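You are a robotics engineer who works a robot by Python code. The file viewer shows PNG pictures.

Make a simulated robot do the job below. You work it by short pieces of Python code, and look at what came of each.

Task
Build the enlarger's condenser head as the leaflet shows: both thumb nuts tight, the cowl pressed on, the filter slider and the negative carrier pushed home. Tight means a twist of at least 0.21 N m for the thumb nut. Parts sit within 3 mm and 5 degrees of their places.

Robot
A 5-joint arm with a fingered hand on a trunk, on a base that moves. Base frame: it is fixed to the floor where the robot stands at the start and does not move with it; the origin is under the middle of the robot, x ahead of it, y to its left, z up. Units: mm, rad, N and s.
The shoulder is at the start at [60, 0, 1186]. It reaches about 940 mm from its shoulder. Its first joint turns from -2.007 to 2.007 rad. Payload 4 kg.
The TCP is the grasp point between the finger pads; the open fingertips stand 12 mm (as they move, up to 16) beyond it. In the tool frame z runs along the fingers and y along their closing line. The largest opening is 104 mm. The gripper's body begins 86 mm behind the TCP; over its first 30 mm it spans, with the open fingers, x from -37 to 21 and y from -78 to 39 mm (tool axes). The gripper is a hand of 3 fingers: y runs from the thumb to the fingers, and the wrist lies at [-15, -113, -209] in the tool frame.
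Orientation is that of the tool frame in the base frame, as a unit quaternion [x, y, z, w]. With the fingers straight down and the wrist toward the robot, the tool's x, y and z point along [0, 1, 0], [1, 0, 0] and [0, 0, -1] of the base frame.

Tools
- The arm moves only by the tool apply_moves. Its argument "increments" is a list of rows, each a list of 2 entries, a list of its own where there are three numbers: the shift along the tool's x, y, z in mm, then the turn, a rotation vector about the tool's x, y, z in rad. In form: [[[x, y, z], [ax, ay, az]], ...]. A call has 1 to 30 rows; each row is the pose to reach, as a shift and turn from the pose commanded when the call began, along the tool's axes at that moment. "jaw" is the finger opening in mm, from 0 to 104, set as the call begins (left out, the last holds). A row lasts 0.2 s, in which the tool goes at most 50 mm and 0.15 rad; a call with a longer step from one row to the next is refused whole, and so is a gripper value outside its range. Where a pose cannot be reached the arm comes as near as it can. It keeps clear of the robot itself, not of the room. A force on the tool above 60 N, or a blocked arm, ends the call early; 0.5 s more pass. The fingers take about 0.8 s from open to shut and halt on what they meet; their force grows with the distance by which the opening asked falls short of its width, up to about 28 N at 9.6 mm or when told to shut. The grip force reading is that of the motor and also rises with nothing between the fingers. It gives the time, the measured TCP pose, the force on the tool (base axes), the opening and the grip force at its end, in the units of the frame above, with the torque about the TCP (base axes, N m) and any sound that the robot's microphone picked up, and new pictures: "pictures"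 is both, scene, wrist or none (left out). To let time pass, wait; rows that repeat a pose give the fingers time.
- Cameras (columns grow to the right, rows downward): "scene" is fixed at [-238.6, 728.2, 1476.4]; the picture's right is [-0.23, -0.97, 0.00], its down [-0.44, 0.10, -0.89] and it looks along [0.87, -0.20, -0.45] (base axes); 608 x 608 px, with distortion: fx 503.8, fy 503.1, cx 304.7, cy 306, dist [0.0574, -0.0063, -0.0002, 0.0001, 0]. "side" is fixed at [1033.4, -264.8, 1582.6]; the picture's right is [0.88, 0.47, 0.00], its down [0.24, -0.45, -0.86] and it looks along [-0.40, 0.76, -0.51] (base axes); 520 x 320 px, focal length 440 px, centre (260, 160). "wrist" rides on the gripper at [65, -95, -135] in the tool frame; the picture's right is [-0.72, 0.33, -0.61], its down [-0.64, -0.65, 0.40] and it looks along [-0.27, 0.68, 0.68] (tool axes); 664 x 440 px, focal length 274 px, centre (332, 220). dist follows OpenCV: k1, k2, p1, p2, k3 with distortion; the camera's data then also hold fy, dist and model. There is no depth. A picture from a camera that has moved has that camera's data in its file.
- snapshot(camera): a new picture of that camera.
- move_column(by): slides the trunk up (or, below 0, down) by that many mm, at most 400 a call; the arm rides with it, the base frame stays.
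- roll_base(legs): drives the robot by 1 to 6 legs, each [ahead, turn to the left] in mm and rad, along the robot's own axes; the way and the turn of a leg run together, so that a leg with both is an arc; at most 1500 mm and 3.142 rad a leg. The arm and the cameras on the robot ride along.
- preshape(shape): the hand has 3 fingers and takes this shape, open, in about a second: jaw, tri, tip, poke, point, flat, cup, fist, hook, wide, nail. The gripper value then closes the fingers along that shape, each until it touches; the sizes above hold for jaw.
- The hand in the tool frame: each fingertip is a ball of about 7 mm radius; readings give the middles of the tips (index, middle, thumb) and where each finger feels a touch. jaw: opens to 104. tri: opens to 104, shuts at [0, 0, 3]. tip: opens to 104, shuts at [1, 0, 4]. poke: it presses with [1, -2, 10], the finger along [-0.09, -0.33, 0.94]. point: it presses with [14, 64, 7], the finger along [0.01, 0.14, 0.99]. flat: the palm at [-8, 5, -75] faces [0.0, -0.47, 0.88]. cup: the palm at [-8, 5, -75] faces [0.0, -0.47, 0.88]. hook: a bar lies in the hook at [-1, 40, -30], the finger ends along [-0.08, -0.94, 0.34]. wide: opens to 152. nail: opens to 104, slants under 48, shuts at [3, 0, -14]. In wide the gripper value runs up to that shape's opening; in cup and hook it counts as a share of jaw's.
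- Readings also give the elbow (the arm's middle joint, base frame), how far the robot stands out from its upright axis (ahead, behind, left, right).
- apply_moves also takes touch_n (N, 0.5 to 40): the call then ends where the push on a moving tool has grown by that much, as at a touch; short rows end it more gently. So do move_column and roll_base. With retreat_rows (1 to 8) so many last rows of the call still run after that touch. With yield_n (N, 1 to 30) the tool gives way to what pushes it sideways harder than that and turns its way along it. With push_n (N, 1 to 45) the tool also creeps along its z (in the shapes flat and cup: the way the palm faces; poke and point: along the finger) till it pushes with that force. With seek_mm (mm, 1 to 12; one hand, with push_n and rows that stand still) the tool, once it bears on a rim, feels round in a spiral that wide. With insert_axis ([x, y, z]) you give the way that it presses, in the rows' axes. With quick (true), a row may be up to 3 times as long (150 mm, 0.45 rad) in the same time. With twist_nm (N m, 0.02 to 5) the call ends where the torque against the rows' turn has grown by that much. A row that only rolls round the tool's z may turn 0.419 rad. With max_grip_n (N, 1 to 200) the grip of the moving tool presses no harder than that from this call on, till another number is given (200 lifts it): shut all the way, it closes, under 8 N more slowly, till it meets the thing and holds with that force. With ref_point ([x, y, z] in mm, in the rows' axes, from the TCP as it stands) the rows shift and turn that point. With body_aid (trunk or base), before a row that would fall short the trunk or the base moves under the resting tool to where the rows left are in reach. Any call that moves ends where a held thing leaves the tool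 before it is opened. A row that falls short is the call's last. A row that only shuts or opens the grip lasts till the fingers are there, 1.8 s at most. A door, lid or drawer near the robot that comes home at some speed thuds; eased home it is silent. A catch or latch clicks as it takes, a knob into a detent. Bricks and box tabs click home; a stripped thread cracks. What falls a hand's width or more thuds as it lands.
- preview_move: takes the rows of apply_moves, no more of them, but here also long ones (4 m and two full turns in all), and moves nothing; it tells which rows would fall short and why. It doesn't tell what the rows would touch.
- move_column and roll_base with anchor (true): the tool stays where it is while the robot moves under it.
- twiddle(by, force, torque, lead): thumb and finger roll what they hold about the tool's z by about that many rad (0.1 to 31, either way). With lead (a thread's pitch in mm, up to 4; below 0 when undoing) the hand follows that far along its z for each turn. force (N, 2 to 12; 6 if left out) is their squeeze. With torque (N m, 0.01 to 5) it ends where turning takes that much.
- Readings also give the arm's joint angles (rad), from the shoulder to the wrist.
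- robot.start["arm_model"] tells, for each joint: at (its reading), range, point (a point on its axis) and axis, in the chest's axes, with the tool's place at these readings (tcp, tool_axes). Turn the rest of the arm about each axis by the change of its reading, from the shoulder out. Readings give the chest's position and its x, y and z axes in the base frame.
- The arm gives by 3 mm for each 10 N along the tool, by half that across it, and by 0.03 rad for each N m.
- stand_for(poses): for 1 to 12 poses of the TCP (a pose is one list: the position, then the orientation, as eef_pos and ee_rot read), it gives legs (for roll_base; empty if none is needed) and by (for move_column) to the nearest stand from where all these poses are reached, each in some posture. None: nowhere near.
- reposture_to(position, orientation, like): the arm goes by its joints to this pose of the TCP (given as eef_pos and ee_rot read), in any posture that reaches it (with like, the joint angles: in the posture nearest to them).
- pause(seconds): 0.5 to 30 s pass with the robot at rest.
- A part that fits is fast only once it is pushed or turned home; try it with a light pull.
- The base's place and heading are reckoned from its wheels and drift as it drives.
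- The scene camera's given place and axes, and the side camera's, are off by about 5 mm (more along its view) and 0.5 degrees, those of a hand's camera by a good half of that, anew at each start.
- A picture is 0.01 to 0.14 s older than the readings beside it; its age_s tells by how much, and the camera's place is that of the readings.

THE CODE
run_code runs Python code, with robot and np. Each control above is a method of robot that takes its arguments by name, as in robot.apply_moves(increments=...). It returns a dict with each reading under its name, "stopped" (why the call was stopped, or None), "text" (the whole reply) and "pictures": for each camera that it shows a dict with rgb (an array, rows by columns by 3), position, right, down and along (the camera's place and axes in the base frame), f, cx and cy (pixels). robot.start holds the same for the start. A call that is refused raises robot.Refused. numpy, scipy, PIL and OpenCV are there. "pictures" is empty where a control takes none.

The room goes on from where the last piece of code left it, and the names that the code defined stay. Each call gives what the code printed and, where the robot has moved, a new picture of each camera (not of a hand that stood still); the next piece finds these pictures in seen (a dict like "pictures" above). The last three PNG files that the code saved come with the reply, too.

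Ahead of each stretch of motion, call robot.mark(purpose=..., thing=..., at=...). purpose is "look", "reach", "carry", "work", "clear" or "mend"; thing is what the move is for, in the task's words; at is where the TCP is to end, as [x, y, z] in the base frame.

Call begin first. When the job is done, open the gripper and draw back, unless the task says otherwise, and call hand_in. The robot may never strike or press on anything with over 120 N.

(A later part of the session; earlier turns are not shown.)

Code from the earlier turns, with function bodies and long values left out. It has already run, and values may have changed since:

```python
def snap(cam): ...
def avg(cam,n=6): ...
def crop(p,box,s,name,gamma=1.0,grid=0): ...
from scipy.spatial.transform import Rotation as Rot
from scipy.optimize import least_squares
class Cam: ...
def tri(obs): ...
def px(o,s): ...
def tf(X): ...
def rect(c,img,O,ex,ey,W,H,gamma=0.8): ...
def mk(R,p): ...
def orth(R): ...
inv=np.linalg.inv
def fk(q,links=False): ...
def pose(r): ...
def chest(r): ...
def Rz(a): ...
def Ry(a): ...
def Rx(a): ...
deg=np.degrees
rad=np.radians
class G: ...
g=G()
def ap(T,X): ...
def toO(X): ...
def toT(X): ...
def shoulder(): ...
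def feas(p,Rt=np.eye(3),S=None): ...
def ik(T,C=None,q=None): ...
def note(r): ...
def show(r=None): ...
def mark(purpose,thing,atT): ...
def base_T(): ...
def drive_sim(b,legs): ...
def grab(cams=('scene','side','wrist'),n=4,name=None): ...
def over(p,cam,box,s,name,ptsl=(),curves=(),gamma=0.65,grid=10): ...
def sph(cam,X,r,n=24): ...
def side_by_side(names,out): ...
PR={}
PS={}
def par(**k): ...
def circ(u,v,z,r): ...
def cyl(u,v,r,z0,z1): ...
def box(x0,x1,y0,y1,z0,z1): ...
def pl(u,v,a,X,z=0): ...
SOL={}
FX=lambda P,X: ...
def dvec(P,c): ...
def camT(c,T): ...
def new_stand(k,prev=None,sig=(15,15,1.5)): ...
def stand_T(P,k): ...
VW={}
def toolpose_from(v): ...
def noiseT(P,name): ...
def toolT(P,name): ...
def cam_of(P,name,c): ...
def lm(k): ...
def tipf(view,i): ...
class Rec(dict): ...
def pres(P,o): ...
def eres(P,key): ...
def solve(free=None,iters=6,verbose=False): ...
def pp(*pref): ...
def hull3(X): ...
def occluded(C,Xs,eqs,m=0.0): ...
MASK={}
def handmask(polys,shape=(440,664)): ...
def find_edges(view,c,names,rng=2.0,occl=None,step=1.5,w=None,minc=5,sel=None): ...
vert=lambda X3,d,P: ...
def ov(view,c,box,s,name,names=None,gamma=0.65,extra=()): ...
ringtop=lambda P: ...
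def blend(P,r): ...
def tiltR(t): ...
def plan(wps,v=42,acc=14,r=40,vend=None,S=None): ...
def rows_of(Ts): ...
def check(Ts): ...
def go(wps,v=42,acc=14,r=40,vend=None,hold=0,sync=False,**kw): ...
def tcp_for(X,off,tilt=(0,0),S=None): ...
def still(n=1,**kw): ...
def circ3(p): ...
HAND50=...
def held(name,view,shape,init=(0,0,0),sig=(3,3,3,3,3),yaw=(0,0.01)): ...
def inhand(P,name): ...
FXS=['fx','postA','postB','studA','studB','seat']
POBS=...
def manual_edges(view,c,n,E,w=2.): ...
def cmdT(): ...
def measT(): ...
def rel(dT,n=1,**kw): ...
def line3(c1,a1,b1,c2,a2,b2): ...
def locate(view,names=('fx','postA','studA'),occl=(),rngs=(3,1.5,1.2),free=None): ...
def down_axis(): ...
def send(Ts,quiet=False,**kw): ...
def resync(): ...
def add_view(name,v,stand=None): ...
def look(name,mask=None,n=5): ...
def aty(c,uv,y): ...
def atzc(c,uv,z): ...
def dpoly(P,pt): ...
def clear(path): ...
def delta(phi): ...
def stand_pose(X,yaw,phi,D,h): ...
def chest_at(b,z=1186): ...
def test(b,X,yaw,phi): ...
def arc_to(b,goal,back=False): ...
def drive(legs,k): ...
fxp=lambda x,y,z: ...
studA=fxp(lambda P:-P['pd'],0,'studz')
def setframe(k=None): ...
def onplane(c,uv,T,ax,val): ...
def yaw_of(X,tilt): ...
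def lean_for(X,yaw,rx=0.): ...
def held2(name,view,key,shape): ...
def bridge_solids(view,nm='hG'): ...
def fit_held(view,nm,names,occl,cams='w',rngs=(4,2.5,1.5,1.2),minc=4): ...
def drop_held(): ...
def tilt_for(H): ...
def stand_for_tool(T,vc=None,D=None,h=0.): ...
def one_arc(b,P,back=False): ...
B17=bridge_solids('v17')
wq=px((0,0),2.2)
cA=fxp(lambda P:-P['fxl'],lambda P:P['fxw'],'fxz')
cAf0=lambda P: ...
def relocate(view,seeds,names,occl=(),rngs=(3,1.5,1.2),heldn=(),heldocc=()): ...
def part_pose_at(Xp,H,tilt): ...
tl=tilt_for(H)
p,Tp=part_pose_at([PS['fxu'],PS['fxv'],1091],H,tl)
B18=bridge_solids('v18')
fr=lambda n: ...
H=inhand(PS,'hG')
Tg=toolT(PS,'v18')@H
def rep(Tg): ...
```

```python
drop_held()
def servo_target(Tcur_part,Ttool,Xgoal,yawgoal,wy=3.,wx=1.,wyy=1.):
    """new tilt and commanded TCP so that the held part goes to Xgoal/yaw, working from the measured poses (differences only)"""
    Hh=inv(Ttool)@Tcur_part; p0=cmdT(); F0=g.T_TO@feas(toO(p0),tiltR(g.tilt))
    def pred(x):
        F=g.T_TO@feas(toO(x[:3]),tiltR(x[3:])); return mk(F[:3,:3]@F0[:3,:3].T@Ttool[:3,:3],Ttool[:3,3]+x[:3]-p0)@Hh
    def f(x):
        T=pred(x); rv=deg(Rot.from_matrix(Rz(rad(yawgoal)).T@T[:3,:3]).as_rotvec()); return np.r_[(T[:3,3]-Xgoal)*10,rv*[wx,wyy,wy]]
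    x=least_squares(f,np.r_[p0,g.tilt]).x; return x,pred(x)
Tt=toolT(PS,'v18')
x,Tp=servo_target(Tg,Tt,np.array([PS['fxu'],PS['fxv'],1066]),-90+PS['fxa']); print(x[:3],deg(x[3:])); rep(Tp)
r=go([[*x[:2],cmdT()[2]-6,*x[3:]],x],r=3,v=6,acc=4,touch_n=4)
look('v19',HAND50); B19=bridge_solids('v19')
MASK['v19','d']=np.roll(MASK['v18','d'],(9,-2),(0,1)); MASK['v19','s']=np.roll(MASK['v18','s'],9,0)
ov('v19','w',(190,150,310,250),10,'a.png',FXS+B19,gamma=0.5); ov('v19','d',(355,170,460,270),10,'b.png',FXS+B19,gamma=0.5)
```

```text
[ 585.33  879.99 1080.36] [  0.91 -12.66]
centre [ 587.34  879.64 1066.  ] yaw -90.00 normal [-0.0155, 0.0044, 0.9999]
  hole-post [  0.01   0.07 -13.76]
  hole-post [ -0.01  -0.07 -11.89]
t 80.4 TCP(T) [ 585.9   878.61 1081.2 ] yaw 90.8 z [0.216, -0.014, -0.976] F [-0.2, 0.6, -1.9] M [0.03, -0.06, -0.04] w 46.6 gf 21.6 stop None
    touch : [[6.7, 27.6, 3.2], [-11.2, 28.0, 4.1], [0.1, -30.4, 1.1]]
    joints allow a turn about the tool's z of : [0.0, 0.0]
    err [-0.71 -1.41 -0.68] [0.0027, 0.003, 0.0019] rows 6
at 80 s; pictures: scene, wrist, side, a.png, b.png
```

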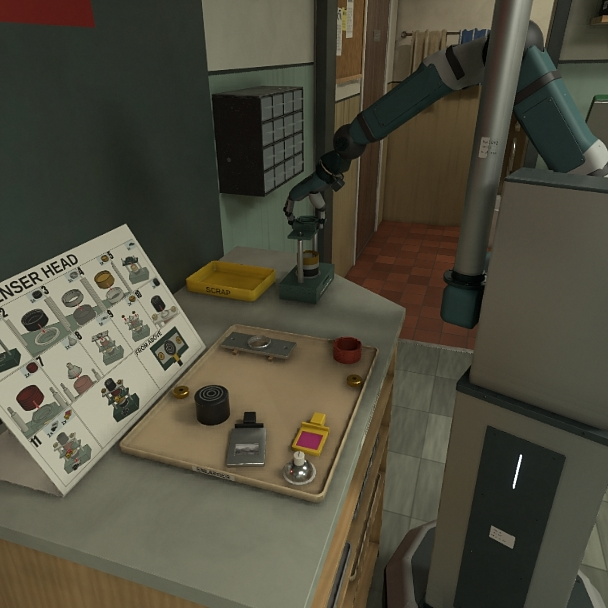

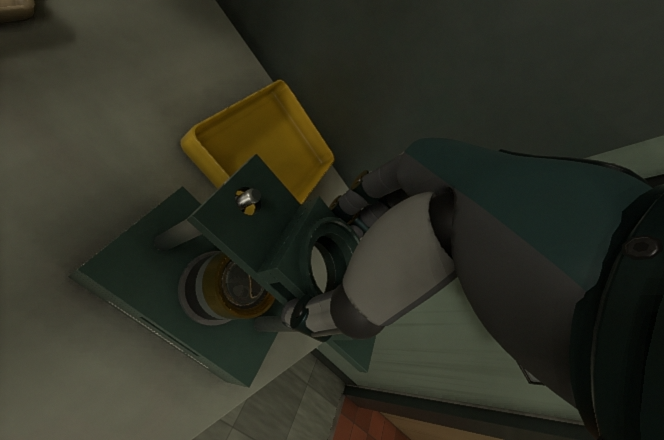

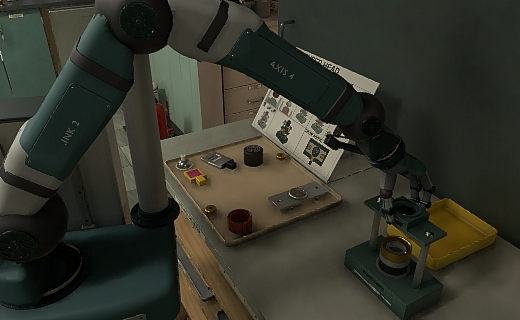

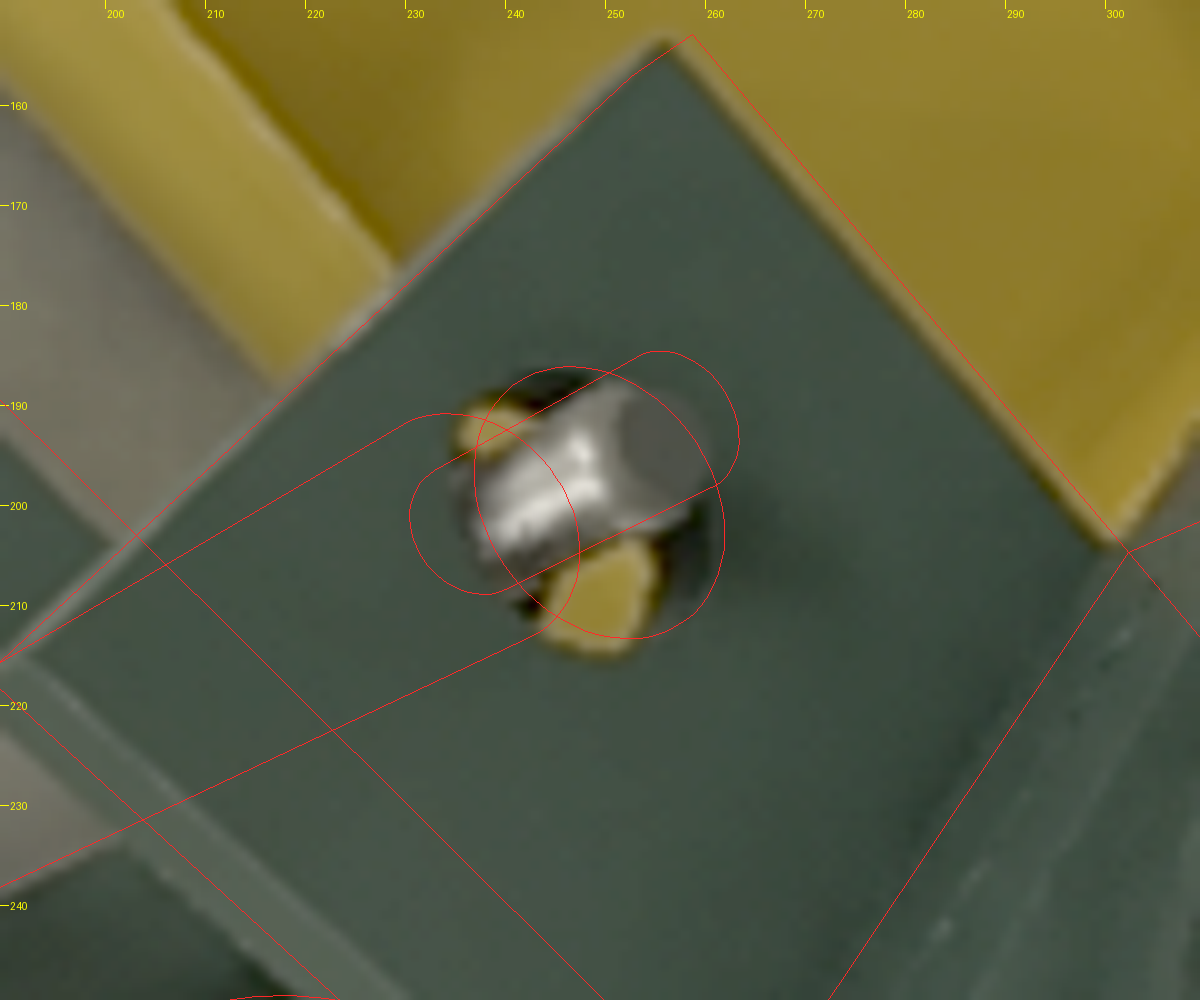

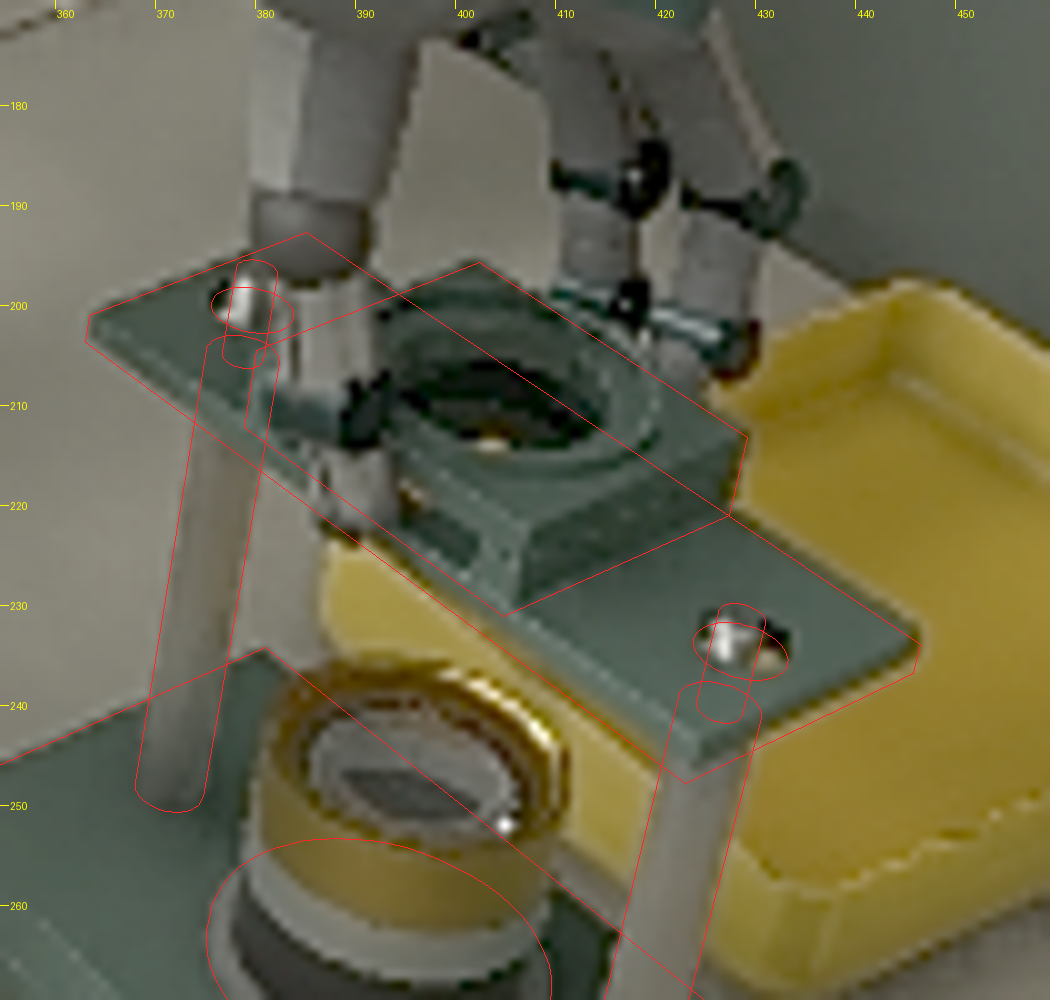

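```python
def fit_bridge(view,B,stand,nm='hG',fxn=('fx','postA','postB','seat'),occ=('stack','postA','postB'),rngs=(3,2,1.3,1.2)):
    fr=lambda n:n.startswith(f'o{stand}') or n.startswith(f'n{view}_') or n.startswith(nm)
    for rg in rngs:
        find_edges(view,'w',list(fxn),rng=rg,minc=3,occl=B+list(occ))
        find_edges(view,'w',B[:2],rng=rg,minc=4,occl=B+['studA'])
        for c in 'sd': find_edges(view,c,B[:1],rng=1.0,minc=4,occl=B)
        solve(free=fr,iters=3)
    pp(f'o{stand}',nm); print([round(PS[f'n{view}_{i}'],2) for i in range(6)]); setframe()
    T=toolT(PS,view)@inhand(PS,nm); rep(T); return T
POBS.append(('v19','w',studA,px((190,150),10)(662,441),0.5))
Tg=fit_bridge('v19',B19,3)
ov('v19','w',(190,150,310,250),10,'a.png',FXS+B19,gamma=0.5); ov('v19','d',(355,170,460,270),10,'b.png',FXS+B19,gamma=0.5)
```

```text
hGx=0.28(0.04)  hGy=-0.88(0.12)  hGz=14.38(0.15)  hGrx=-0.75(0.13)  hGry=0.18(0.22)  hGrz=0.58(0.08)  o3u=10.68(0.53)  o3v=-4.73(0.21)  o3a=-1.94(0.05)
[np.float64(0.39), np.float64(1.49), np.float64(0.27), np.float64(-0.22), np.float64(-0.16), np.float64(-0.04)]
base [361.7  297.17] -17.52 clear 314
centre [ 588.9   879.66 1066.04] yaw -88.48 normal [-0.0179, 0.0185, 0.9997]
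  hole-post [  1.59  -1.52 -13.84]
  hole-post [  1.52   1.56 -11.74]
at 80 s; pictures: a.png, b.png
```

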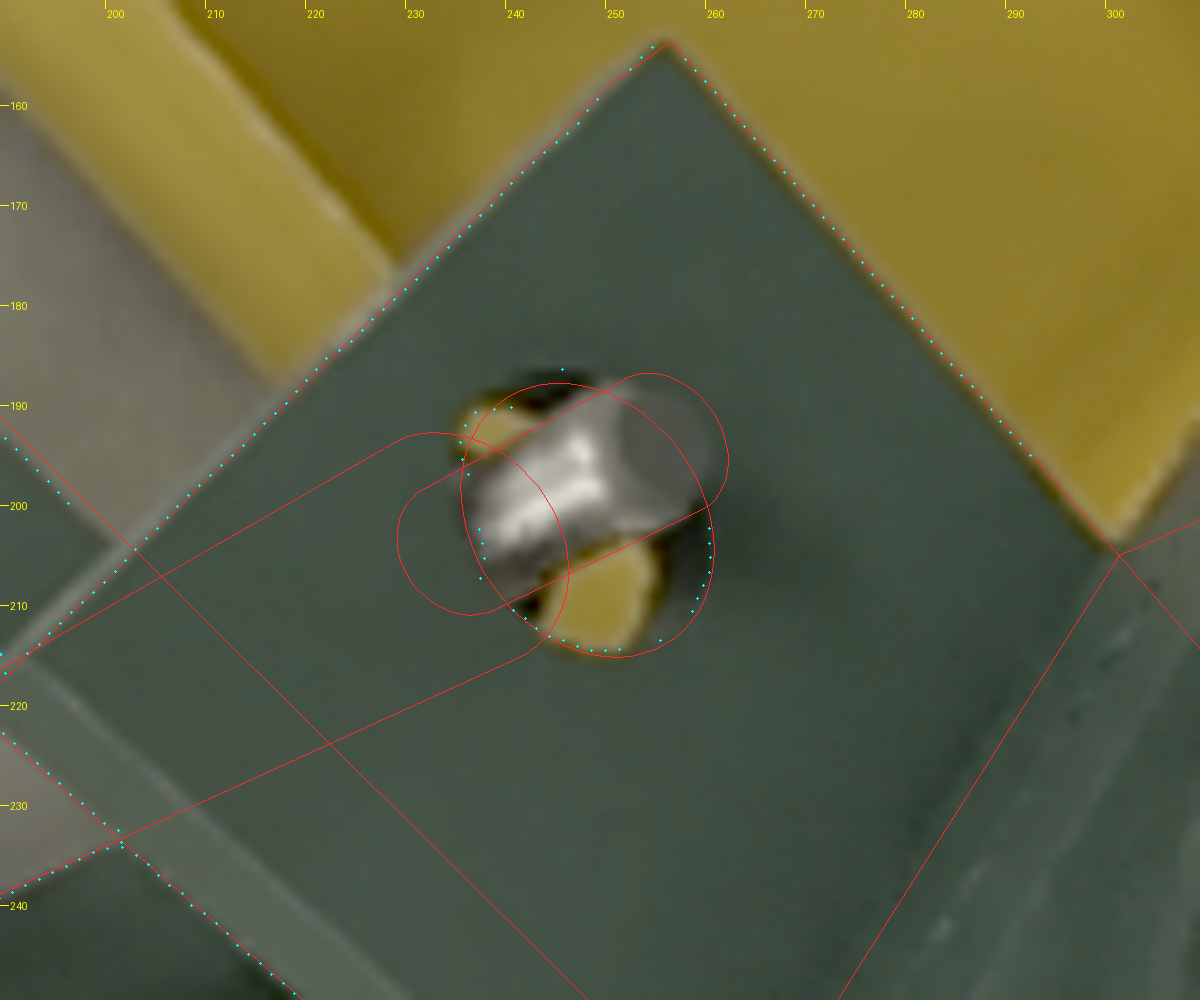

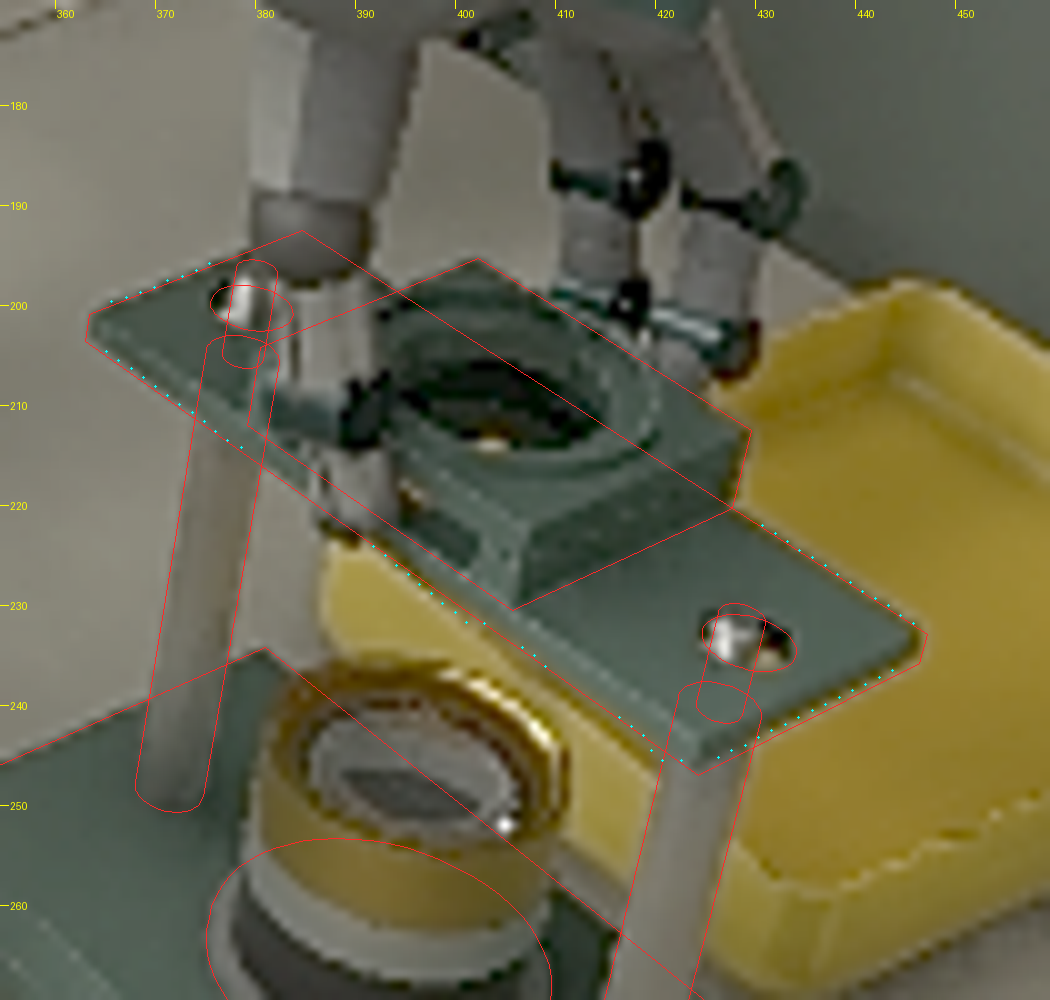

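```python
drop_held()
Tt=toolT(PS,'v19')
x,Tp=servo_target(Tg,Tt,np.array([PS['fxu'],PS['fxv'],1063]),-89.7); print(x[:3],deg(x[3:])); rep(Tp)
r=go([x,[*x[:2],x[2]-57,*x[3:]]],r=1,v=5,acc=2.5,touch_n=5)
```

```text
[ 584.    879.79 1077.38] [ -0.12 -11.9 ]
centre [ 587.34  879.64 1063.  ] yaw -89.72 normal [-0.0044, 0.0012, 1.0]
  hole-post [  0.    -0.21 -16.09]
  hole-post [ -0.     0.21 -15.56]
t 82.1 TCP(T) [ 583.95  879.21 1074.9 ] yaw 89.4 z [0.206, 0.005, -0.978] F [-0.9, 0.1, -0.3] M [0.0, -0.03, 0.01] w 47.2 gf 21.7 stop stopped in row 6: the force on the tool changed by as much as was asked; the commanded pose now lies on the row's line, as far along as the tool got
    touch : [[4.8, 28.2, 3.6], [-11.3, 27.8, 4.1], [1.0, -29.6, 1.1]]
    joints allow a turn about the tool's z of : [0.0, 0.0]
    stopped in row 6 : the force on the tool changed by as much as was asked; the commanded pose now lies on the row's line, as far along as the tool got
    err [-11.2   -0.47 -53.36] [-0.004, -0.0002, 0.0058] rows 15
at 82 s; pictures: scene, wrist, side
```

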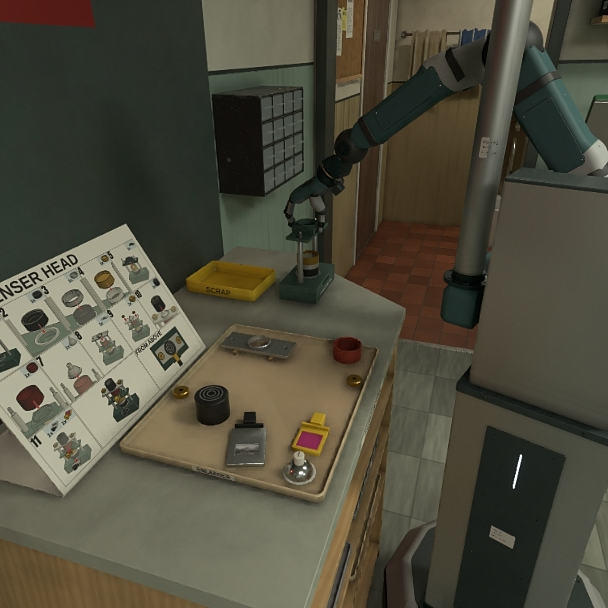

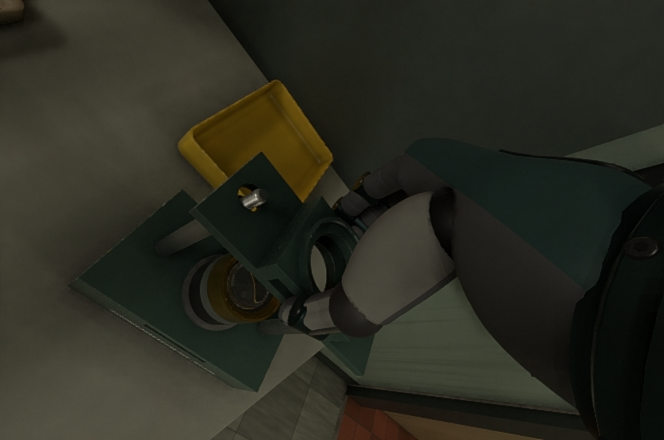

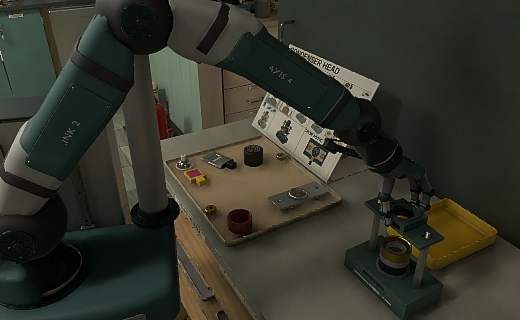

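```python
look('v20',HAND50); B20=bridge_solids('v20')
MASK['v20','d']=np.roll(MASK['v18','d'],(12,-2),(0,1)); MASK['v20','s']=np.roll(MASK['v18','s'],11,0)
Tg=fit_bridge('v20',B20,3,rngs=(5,4,2,1.3,1.2))
ov('v20','w',(180,140,390,385),4.5,'a.png',FXS+B20,gamma=0.5); ov('v20','d',(355,170,460,270),10,'b.png',FXS+B20,gamma=0.5); ov('v20','w',(220,170,290,230),14,'c.png',FXS+B20,gamma=0.5)
```

```text
hGx=0.93(0.04)  hGy=-0.77(0.12)  hGz=14.28(0.14)  hGrx=-1.41(0.12)  hGry=0.93(0.20)  hGrz=-2.01(0.08)  o3u=10.24(0.39)  o3v=-4.55(0.15)  o3a=-1.98(0.04)
[np.float64(0.39), np.float64(2.05), np.float64(-0.09), np.float64(-0.2), np.float64(-0.14), np.float64(-0.13)]
base [361.05 297.11] -17.56 clear 314
centre [ 586.4   879.94 1059.46] yaw -92.41 normal [0.005, -0.0185, 0.9998]
  hole-post [ -0.89   2.92 -19.01]
  hole-post [ -0.99  -2.31 -19.72]
at 82 s; pictures: a.png, b.png, c.png
```

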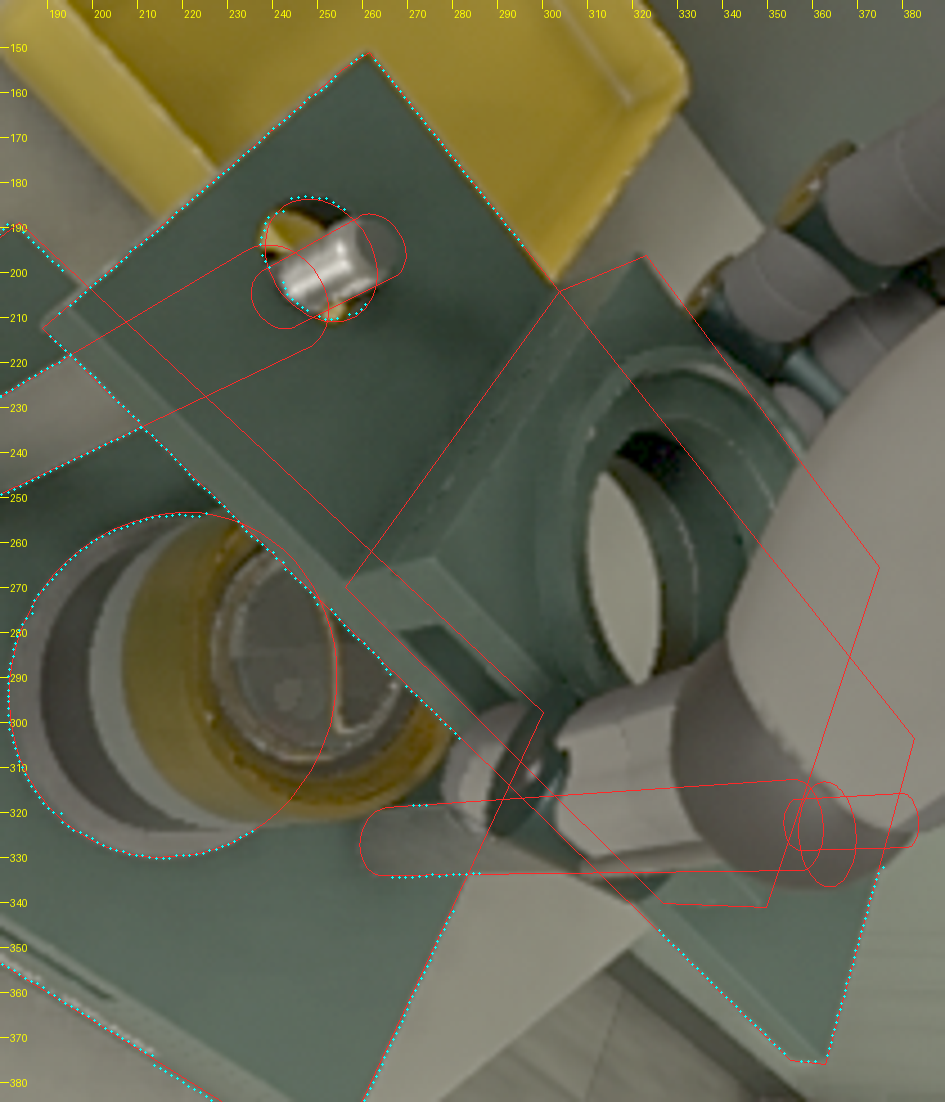

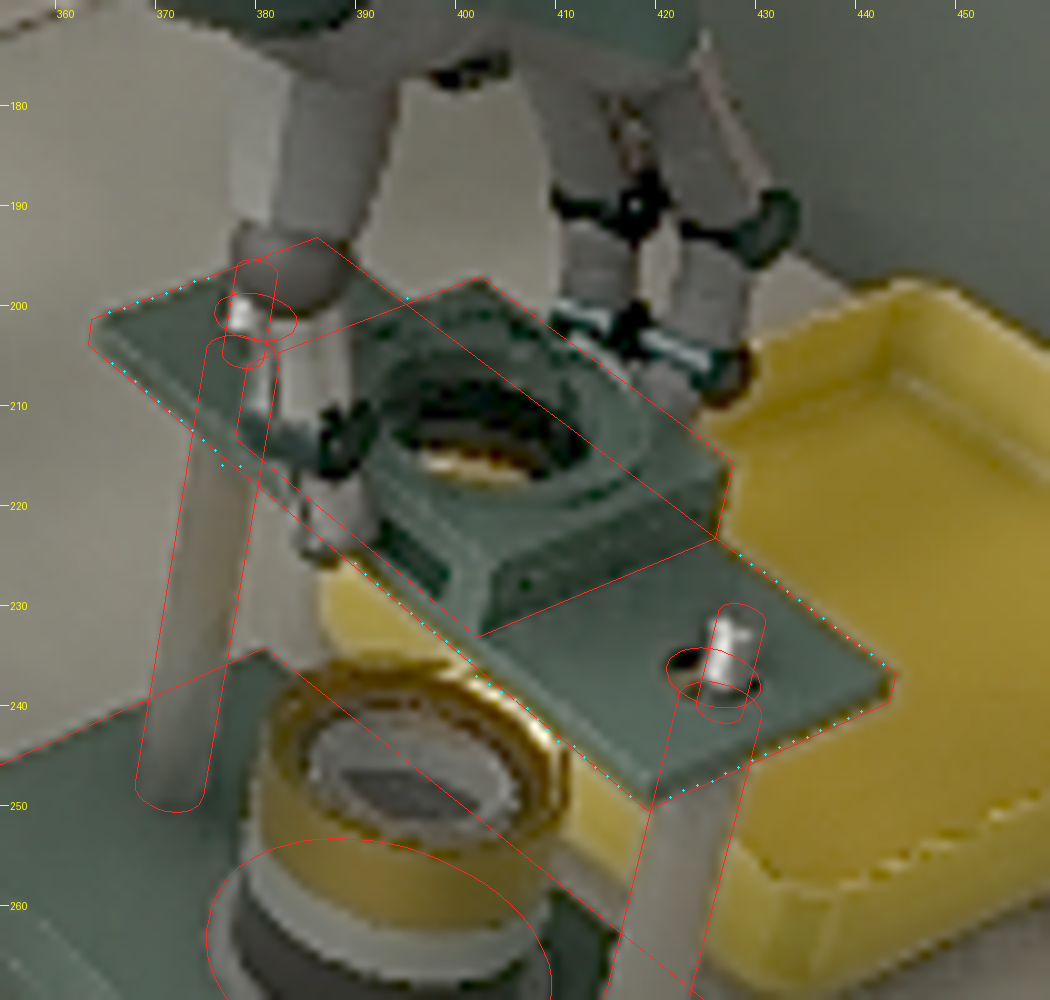

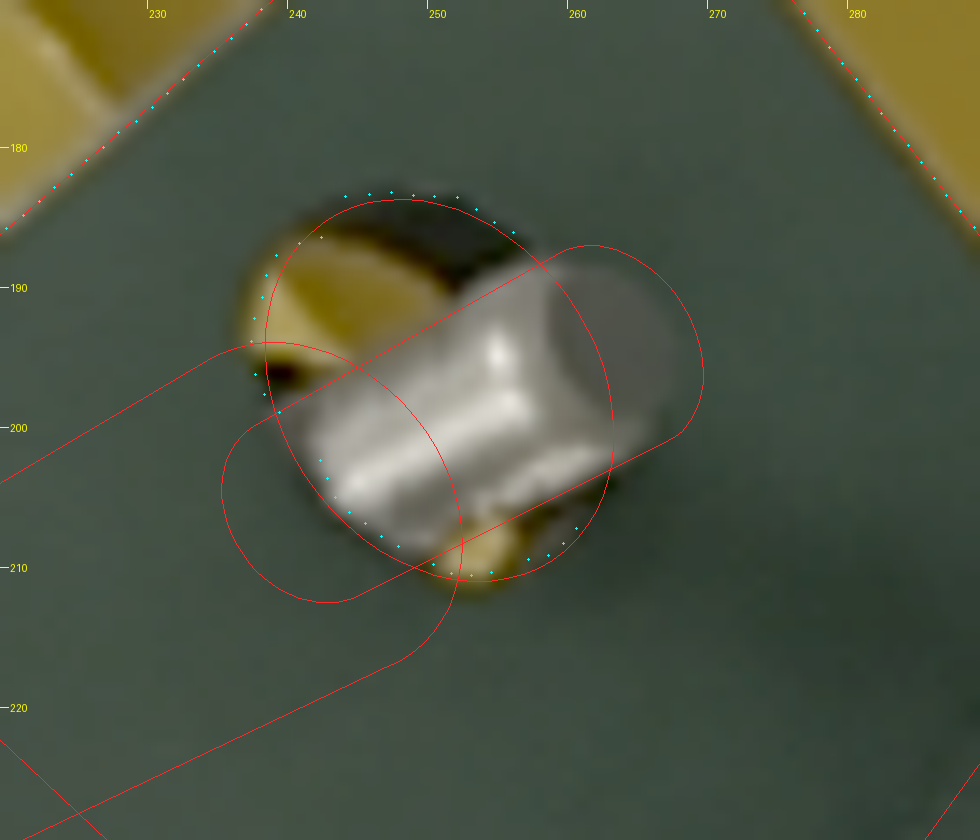

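```python
drop_held()
Tt=toolT(PS,'v20')
x,Tp=servo_target(Tg,Tt,np.array([PS['fxu'],PS['fxv'],1061.3]),-90.3,wy=4); print(x[:3],deg(x[3:])); rep(Tp)
mark('mend','filter bridge',[587,879.6,1014])
r=go([x],v=4,acc=3,hold=1)
look('v21',HAND50); B21=bridge_solids('v21')
MASK['v21','d']=MASK['v20','d']; MASK['v21','s']=MASK['v20','s']
Tg=fit_bridge('v21',B21,3,rngs=(5,4,2,1.3,1.2))
ov('v21','d',(355,170,460,270),10,'b.png',FXS+B21,gamma=0.5); ov('v21','w',(220,170,290,230),14,'c.png',FXS+B21,gamma=0.5)
```

```text
[ 584.57  879.16 1076.67] [  1.26 -13.11]
centre [ 587.34  879.64 1061.3 ] yaw -90.34 normal [-0.0162, 0.0046, 0.9999]
  hole-post [  0.01   0.44 -18.51]
  hole-post [ -0.01  -0.44 -16.55]
t 83.7 TCP(T) [ 585.97  880.14 1075.5 ] yaw 91.3 z [0.225, -0.015, -0.974] F [0.1, -0.2, -2.1] M [-0.03, 0.01, 0.04] w 46.7 gf 22.4 stop None
    touch : [[6.0, 28.4, 4.7], [-10.4, 27.5, 4.5], [-0.7, -30.1, 0.4]]
    joints allow a turn about the tool's z of : [0.0, 0.0]
    err [-1.13  0.97  1.44] [0.0007, 0.0025, 0.0062] rows 7
hGx=-0.10(0.04)  hGy=-0.54(0.11)  hGz=14.46(0.14)  hGrx=-1.27(0.12)  hGry=0.21(0.20)  hGrz=0.10(0.08)  o3u=10.13(0.32)  o3v=-4.51(0.13)  o3a=-1.99(0.03)
[np.float64(0.37), np.float64(1.06), np.float64(-0.7), np.float64(-0.32), np.float64(-0.12), np.float64(-0.07)]
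base [361.11 297.26] -17.57 clear 314
centre [ 587.97  879.84 1061.19] yaw -88.36 normal [-0.0185, 0.0205, 0.9996]
  hole-post [  0.67  -1.46 -18.72]
  hole-post [  0.6    1.87 -16.56]
at 84 s; pictures: scene, wrist, side, b.png, c.png
```

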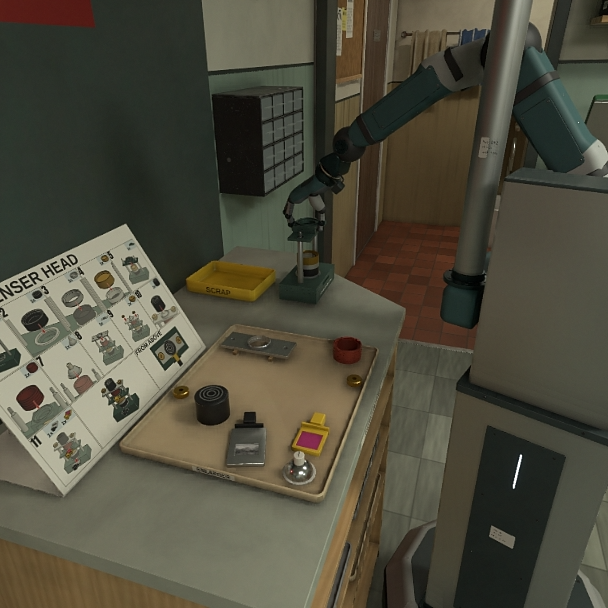

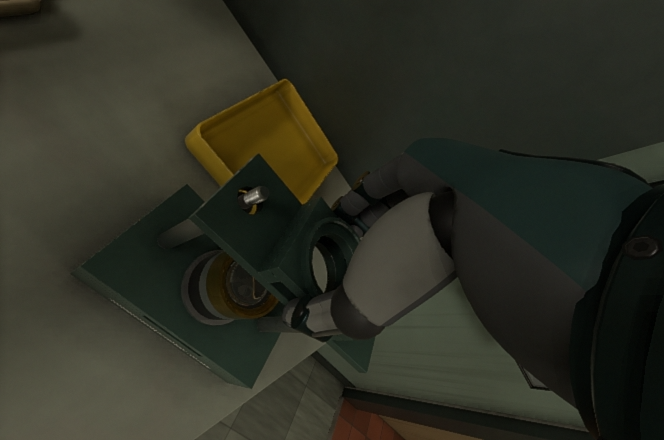

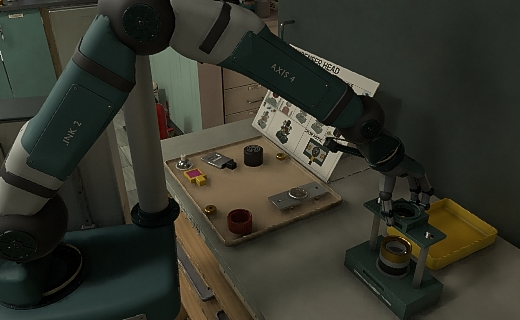

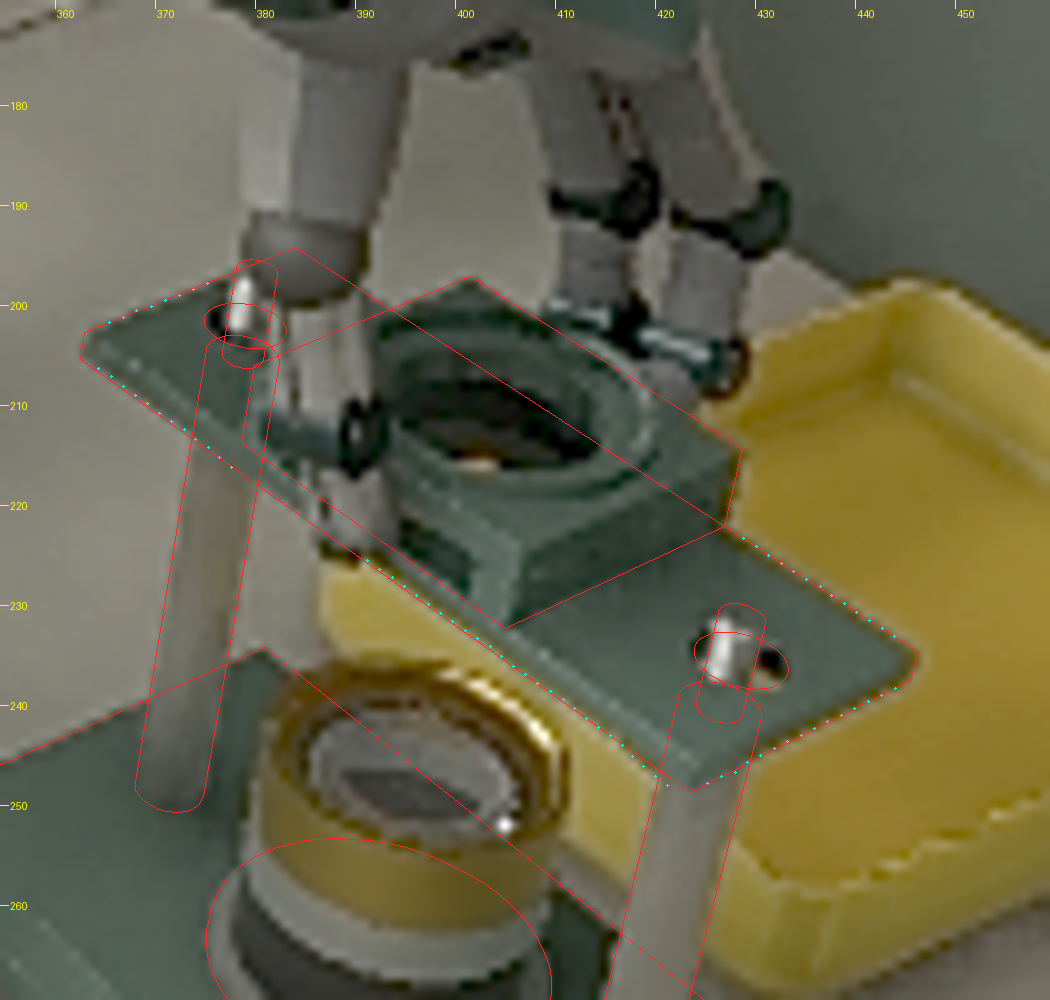

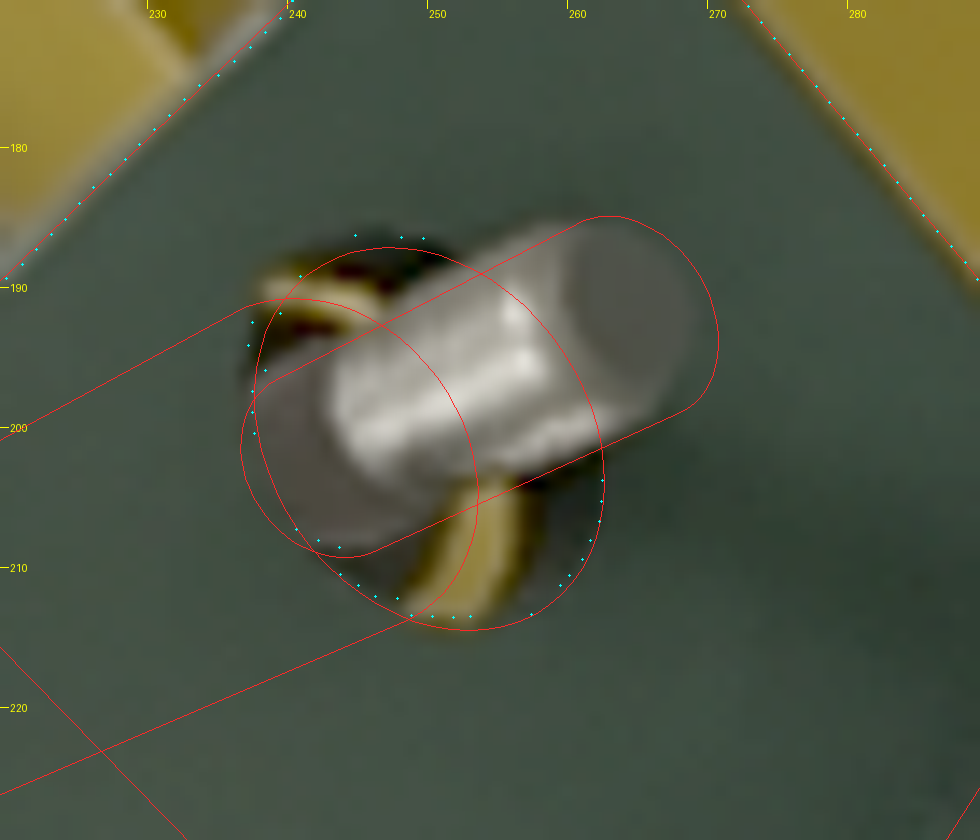

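```python
drop_held()
Tt=toolT(PS,'v21')
x,Tp=servo_target(Tg,Tt,np.array([PS['fxu'],PS['fxv'],1060.0]),-89.1,wy=4); print(x[:3],deg(x[3:])); rep(Tp)
mark('carry','filter bridge',[587,879.6,1014])
r=go([x],v=4,acc=3)
r=still(3,push_n=8,seek_mm=3,insert_axis=down_axis()); print(r['text'])
```

```text
[ 584.04  878.76 1075.51] [  0.25 -12.8 ]
centre [ 587.34  879.64 1060.  ] yaw -89.13 normal [-0.0124, 0.0035, 0.9999]
  hole-post [  0.01  -0.83 -19.57]
  hole-post [ -0.01   0.83 -18.08]
t 84.5 TCP(T) [ 583.38  878.64 1074.8 ] yaw 90.6 z [0.217, -0.004, -0.976] F [0.3, 0.3, -1.8] M [0.02, -0.02, 0.01] w 46.7 gf 21.6 stop None
    touch : [[6.8, 27.3, 4.6], [-11.5, 27.5, 3.9], [-0.5, -30.2, 1.0]]
    joints allow a turn about the tool's z of : [0.0, 0.0]
    err [ 0.8  -0.1   0.55] [0.0037, 0.0042, 0.0048] rows 3
t 104.8 TCP(T) [ 582.11  879.64 1014.1 ] yaw 90.6 z [0.217, 0.004, -0.976] F [0.8, -1.8, 3.1] M [0.1, -0.11, -0.04] w 40.9 gf 22.4 stop None
    mean force : [-0.3, 0.55, 3.14]
    touch : [[6.6, 27.4, 4.3], [-11.2, 28.7, 6.2], [-1.7, -29.8, -1.3]]
    joints allow a turn about the tool's z of : [0.0, 0.0]
    the tool went since the first touch : [-1.8, 1.8, -0.7]
    err [15.47  1.17 59.46] [-0.0045, 0.0042, 0.0057] rows 3
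time_s: 104.8
eef_pos: [939.8, 464.5, 1014.1]
ee_rot: [0.252, 0.962, -0.027, 0.106]
ft_force: [0.8, -1.8, 3.1]
mean force: [-0.3, 0.55, 3.14]
torque: [0.1, -0.11, -0.04]
gripper_width: 40.9
grip_force: 22.4
shape: jaw
fingertips: [[6.7, 28.8, 4.5], [-10.9, 29.2, 4.3], [-2.4, -28.8, 1.8]]
touch: [[6.6, 27.4, 4.3], [-11.2, 28.7, 6.2], [-1.7, -29.8, -1.3]]
joint angles: [-1.607, 0.609, 0.0, 1.735, 0.0, 0.117, -0.356]
elbow: [658.7, 181.3, 1443.5]
joints allow a turn about the tool's z of: [0.0, 0.0]
the tool went since the first touch: [-1.8, 1.8, -0.7]
trunk travel left (down, up): [-699.0, 291.0]
robot x, y, heading: [455.7, 67.6, -0.832]
stands out: [286.0, 286.0, 686.0, 326.0]
chest position: [457.2, 69.9, 1186.4]
chest axes: [[0.6751, -0.7377, -0.0001], [0.7377, 0.6751, 0.0001], [0.0, -0.0001, 1.0]]
at 105 s; pictures: scene, wrist, side
```

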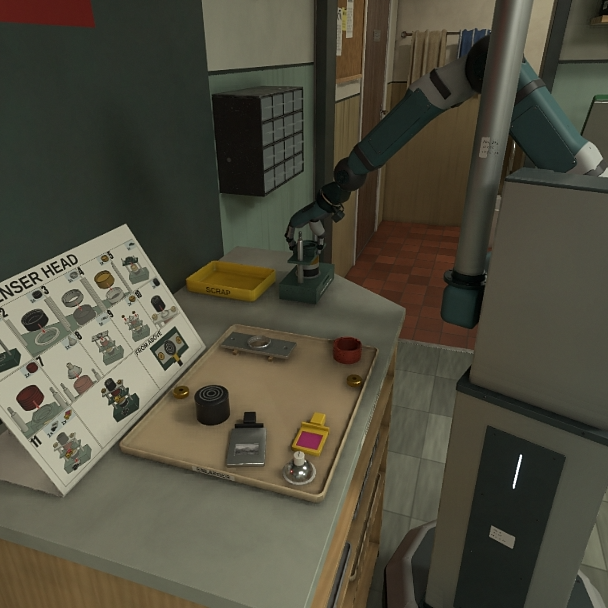

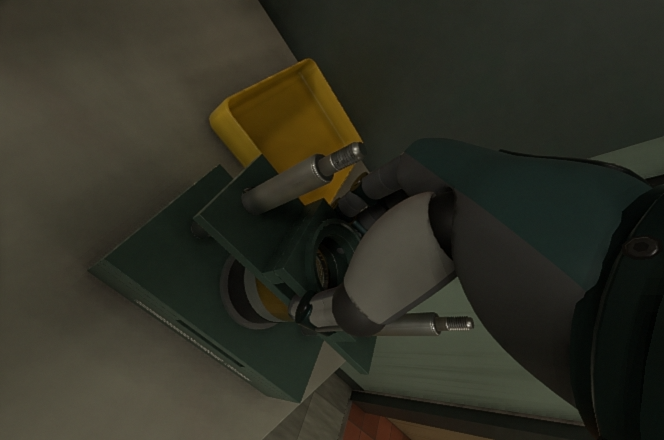

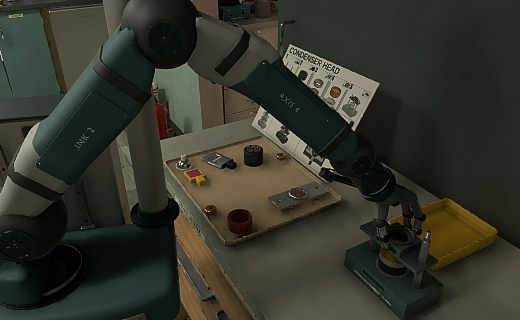

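```python
look('v22',HAND50)
par(Gu=(PS['fxu'],1),Gv=(PS['fxv'],1),Gz=(1000.5,3),Ga=(-90,1),Grx=(0,2),Gry=(0,2))
def partT(P,n): return mk(Rz(rad(P[n+'a']))@Rot.from_rotvec(rad([P[n+'rx'],P[n+'ry'],0])).as_matrix(),[P[n+'u'],P[n+'v'],P[n+'z']])
SOL['Gwing']=lambda P:ap(partT(P,'G'),box(-P['brw'],P['brw'],-P['brl'],P['brl'],0,P['brz1']-P['brz0']))
SOL['Gblock']=lambda P:ap(partT(P,'G'),box(-P['brw'],P['brw'],-32.5,32.5,P['brz1']-P['brz0'],933-P['brz0']))
GS=['Gwing','Gblock']
MASK['v22','d']=np.roll(MASK['v18','d'],(40,-7),(0,1)); MASK['v22','s']=np.roll(MASK['v18','s'],35,0)
for rg in (3,2,1.3):
    find_edges('v22','w',['fx','postA','studA','Gwing'],rng=rg,minc=3,occl=GS+['stack','postA','postB'])
    for c in 'sd': find_edges('v22',c,['Gwing'],rng=1.0,minc=4,occl=GS+['postA','postB'])
    solve(free=lambda n:n.startswith('nv22_') or n[0]=='G',iters=3)
pp('G'); print([round(PS[f'nv22_{i}'],2) for i in range(6)])
ov('v22','w',(170,130,400,385),4,'a.png',FXS+GS,gamma=0.45); ov('v22','d',(345,200,450,300),10,'b.png',GS,gamma=0.5); ov('v22','s',(275,225,345,290),13,'c.png',GS,gamma=0.5)
```

```text
Gu=586.93(0.08)  Gv=879.14(0.19)  Gz=1000.99(0.18)  Ga=-89.34(0.09)  Grx=-0.14(0.14)  Gry=-0.43(0.28)
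[np.float64(1.13), np.float64(0.21), np.float64(-0.43), np.float64(-0.17), np.float64(-0.01), np.float64(-0.23)]
at 105 s; pictures: a.png, b.png, c.png
```

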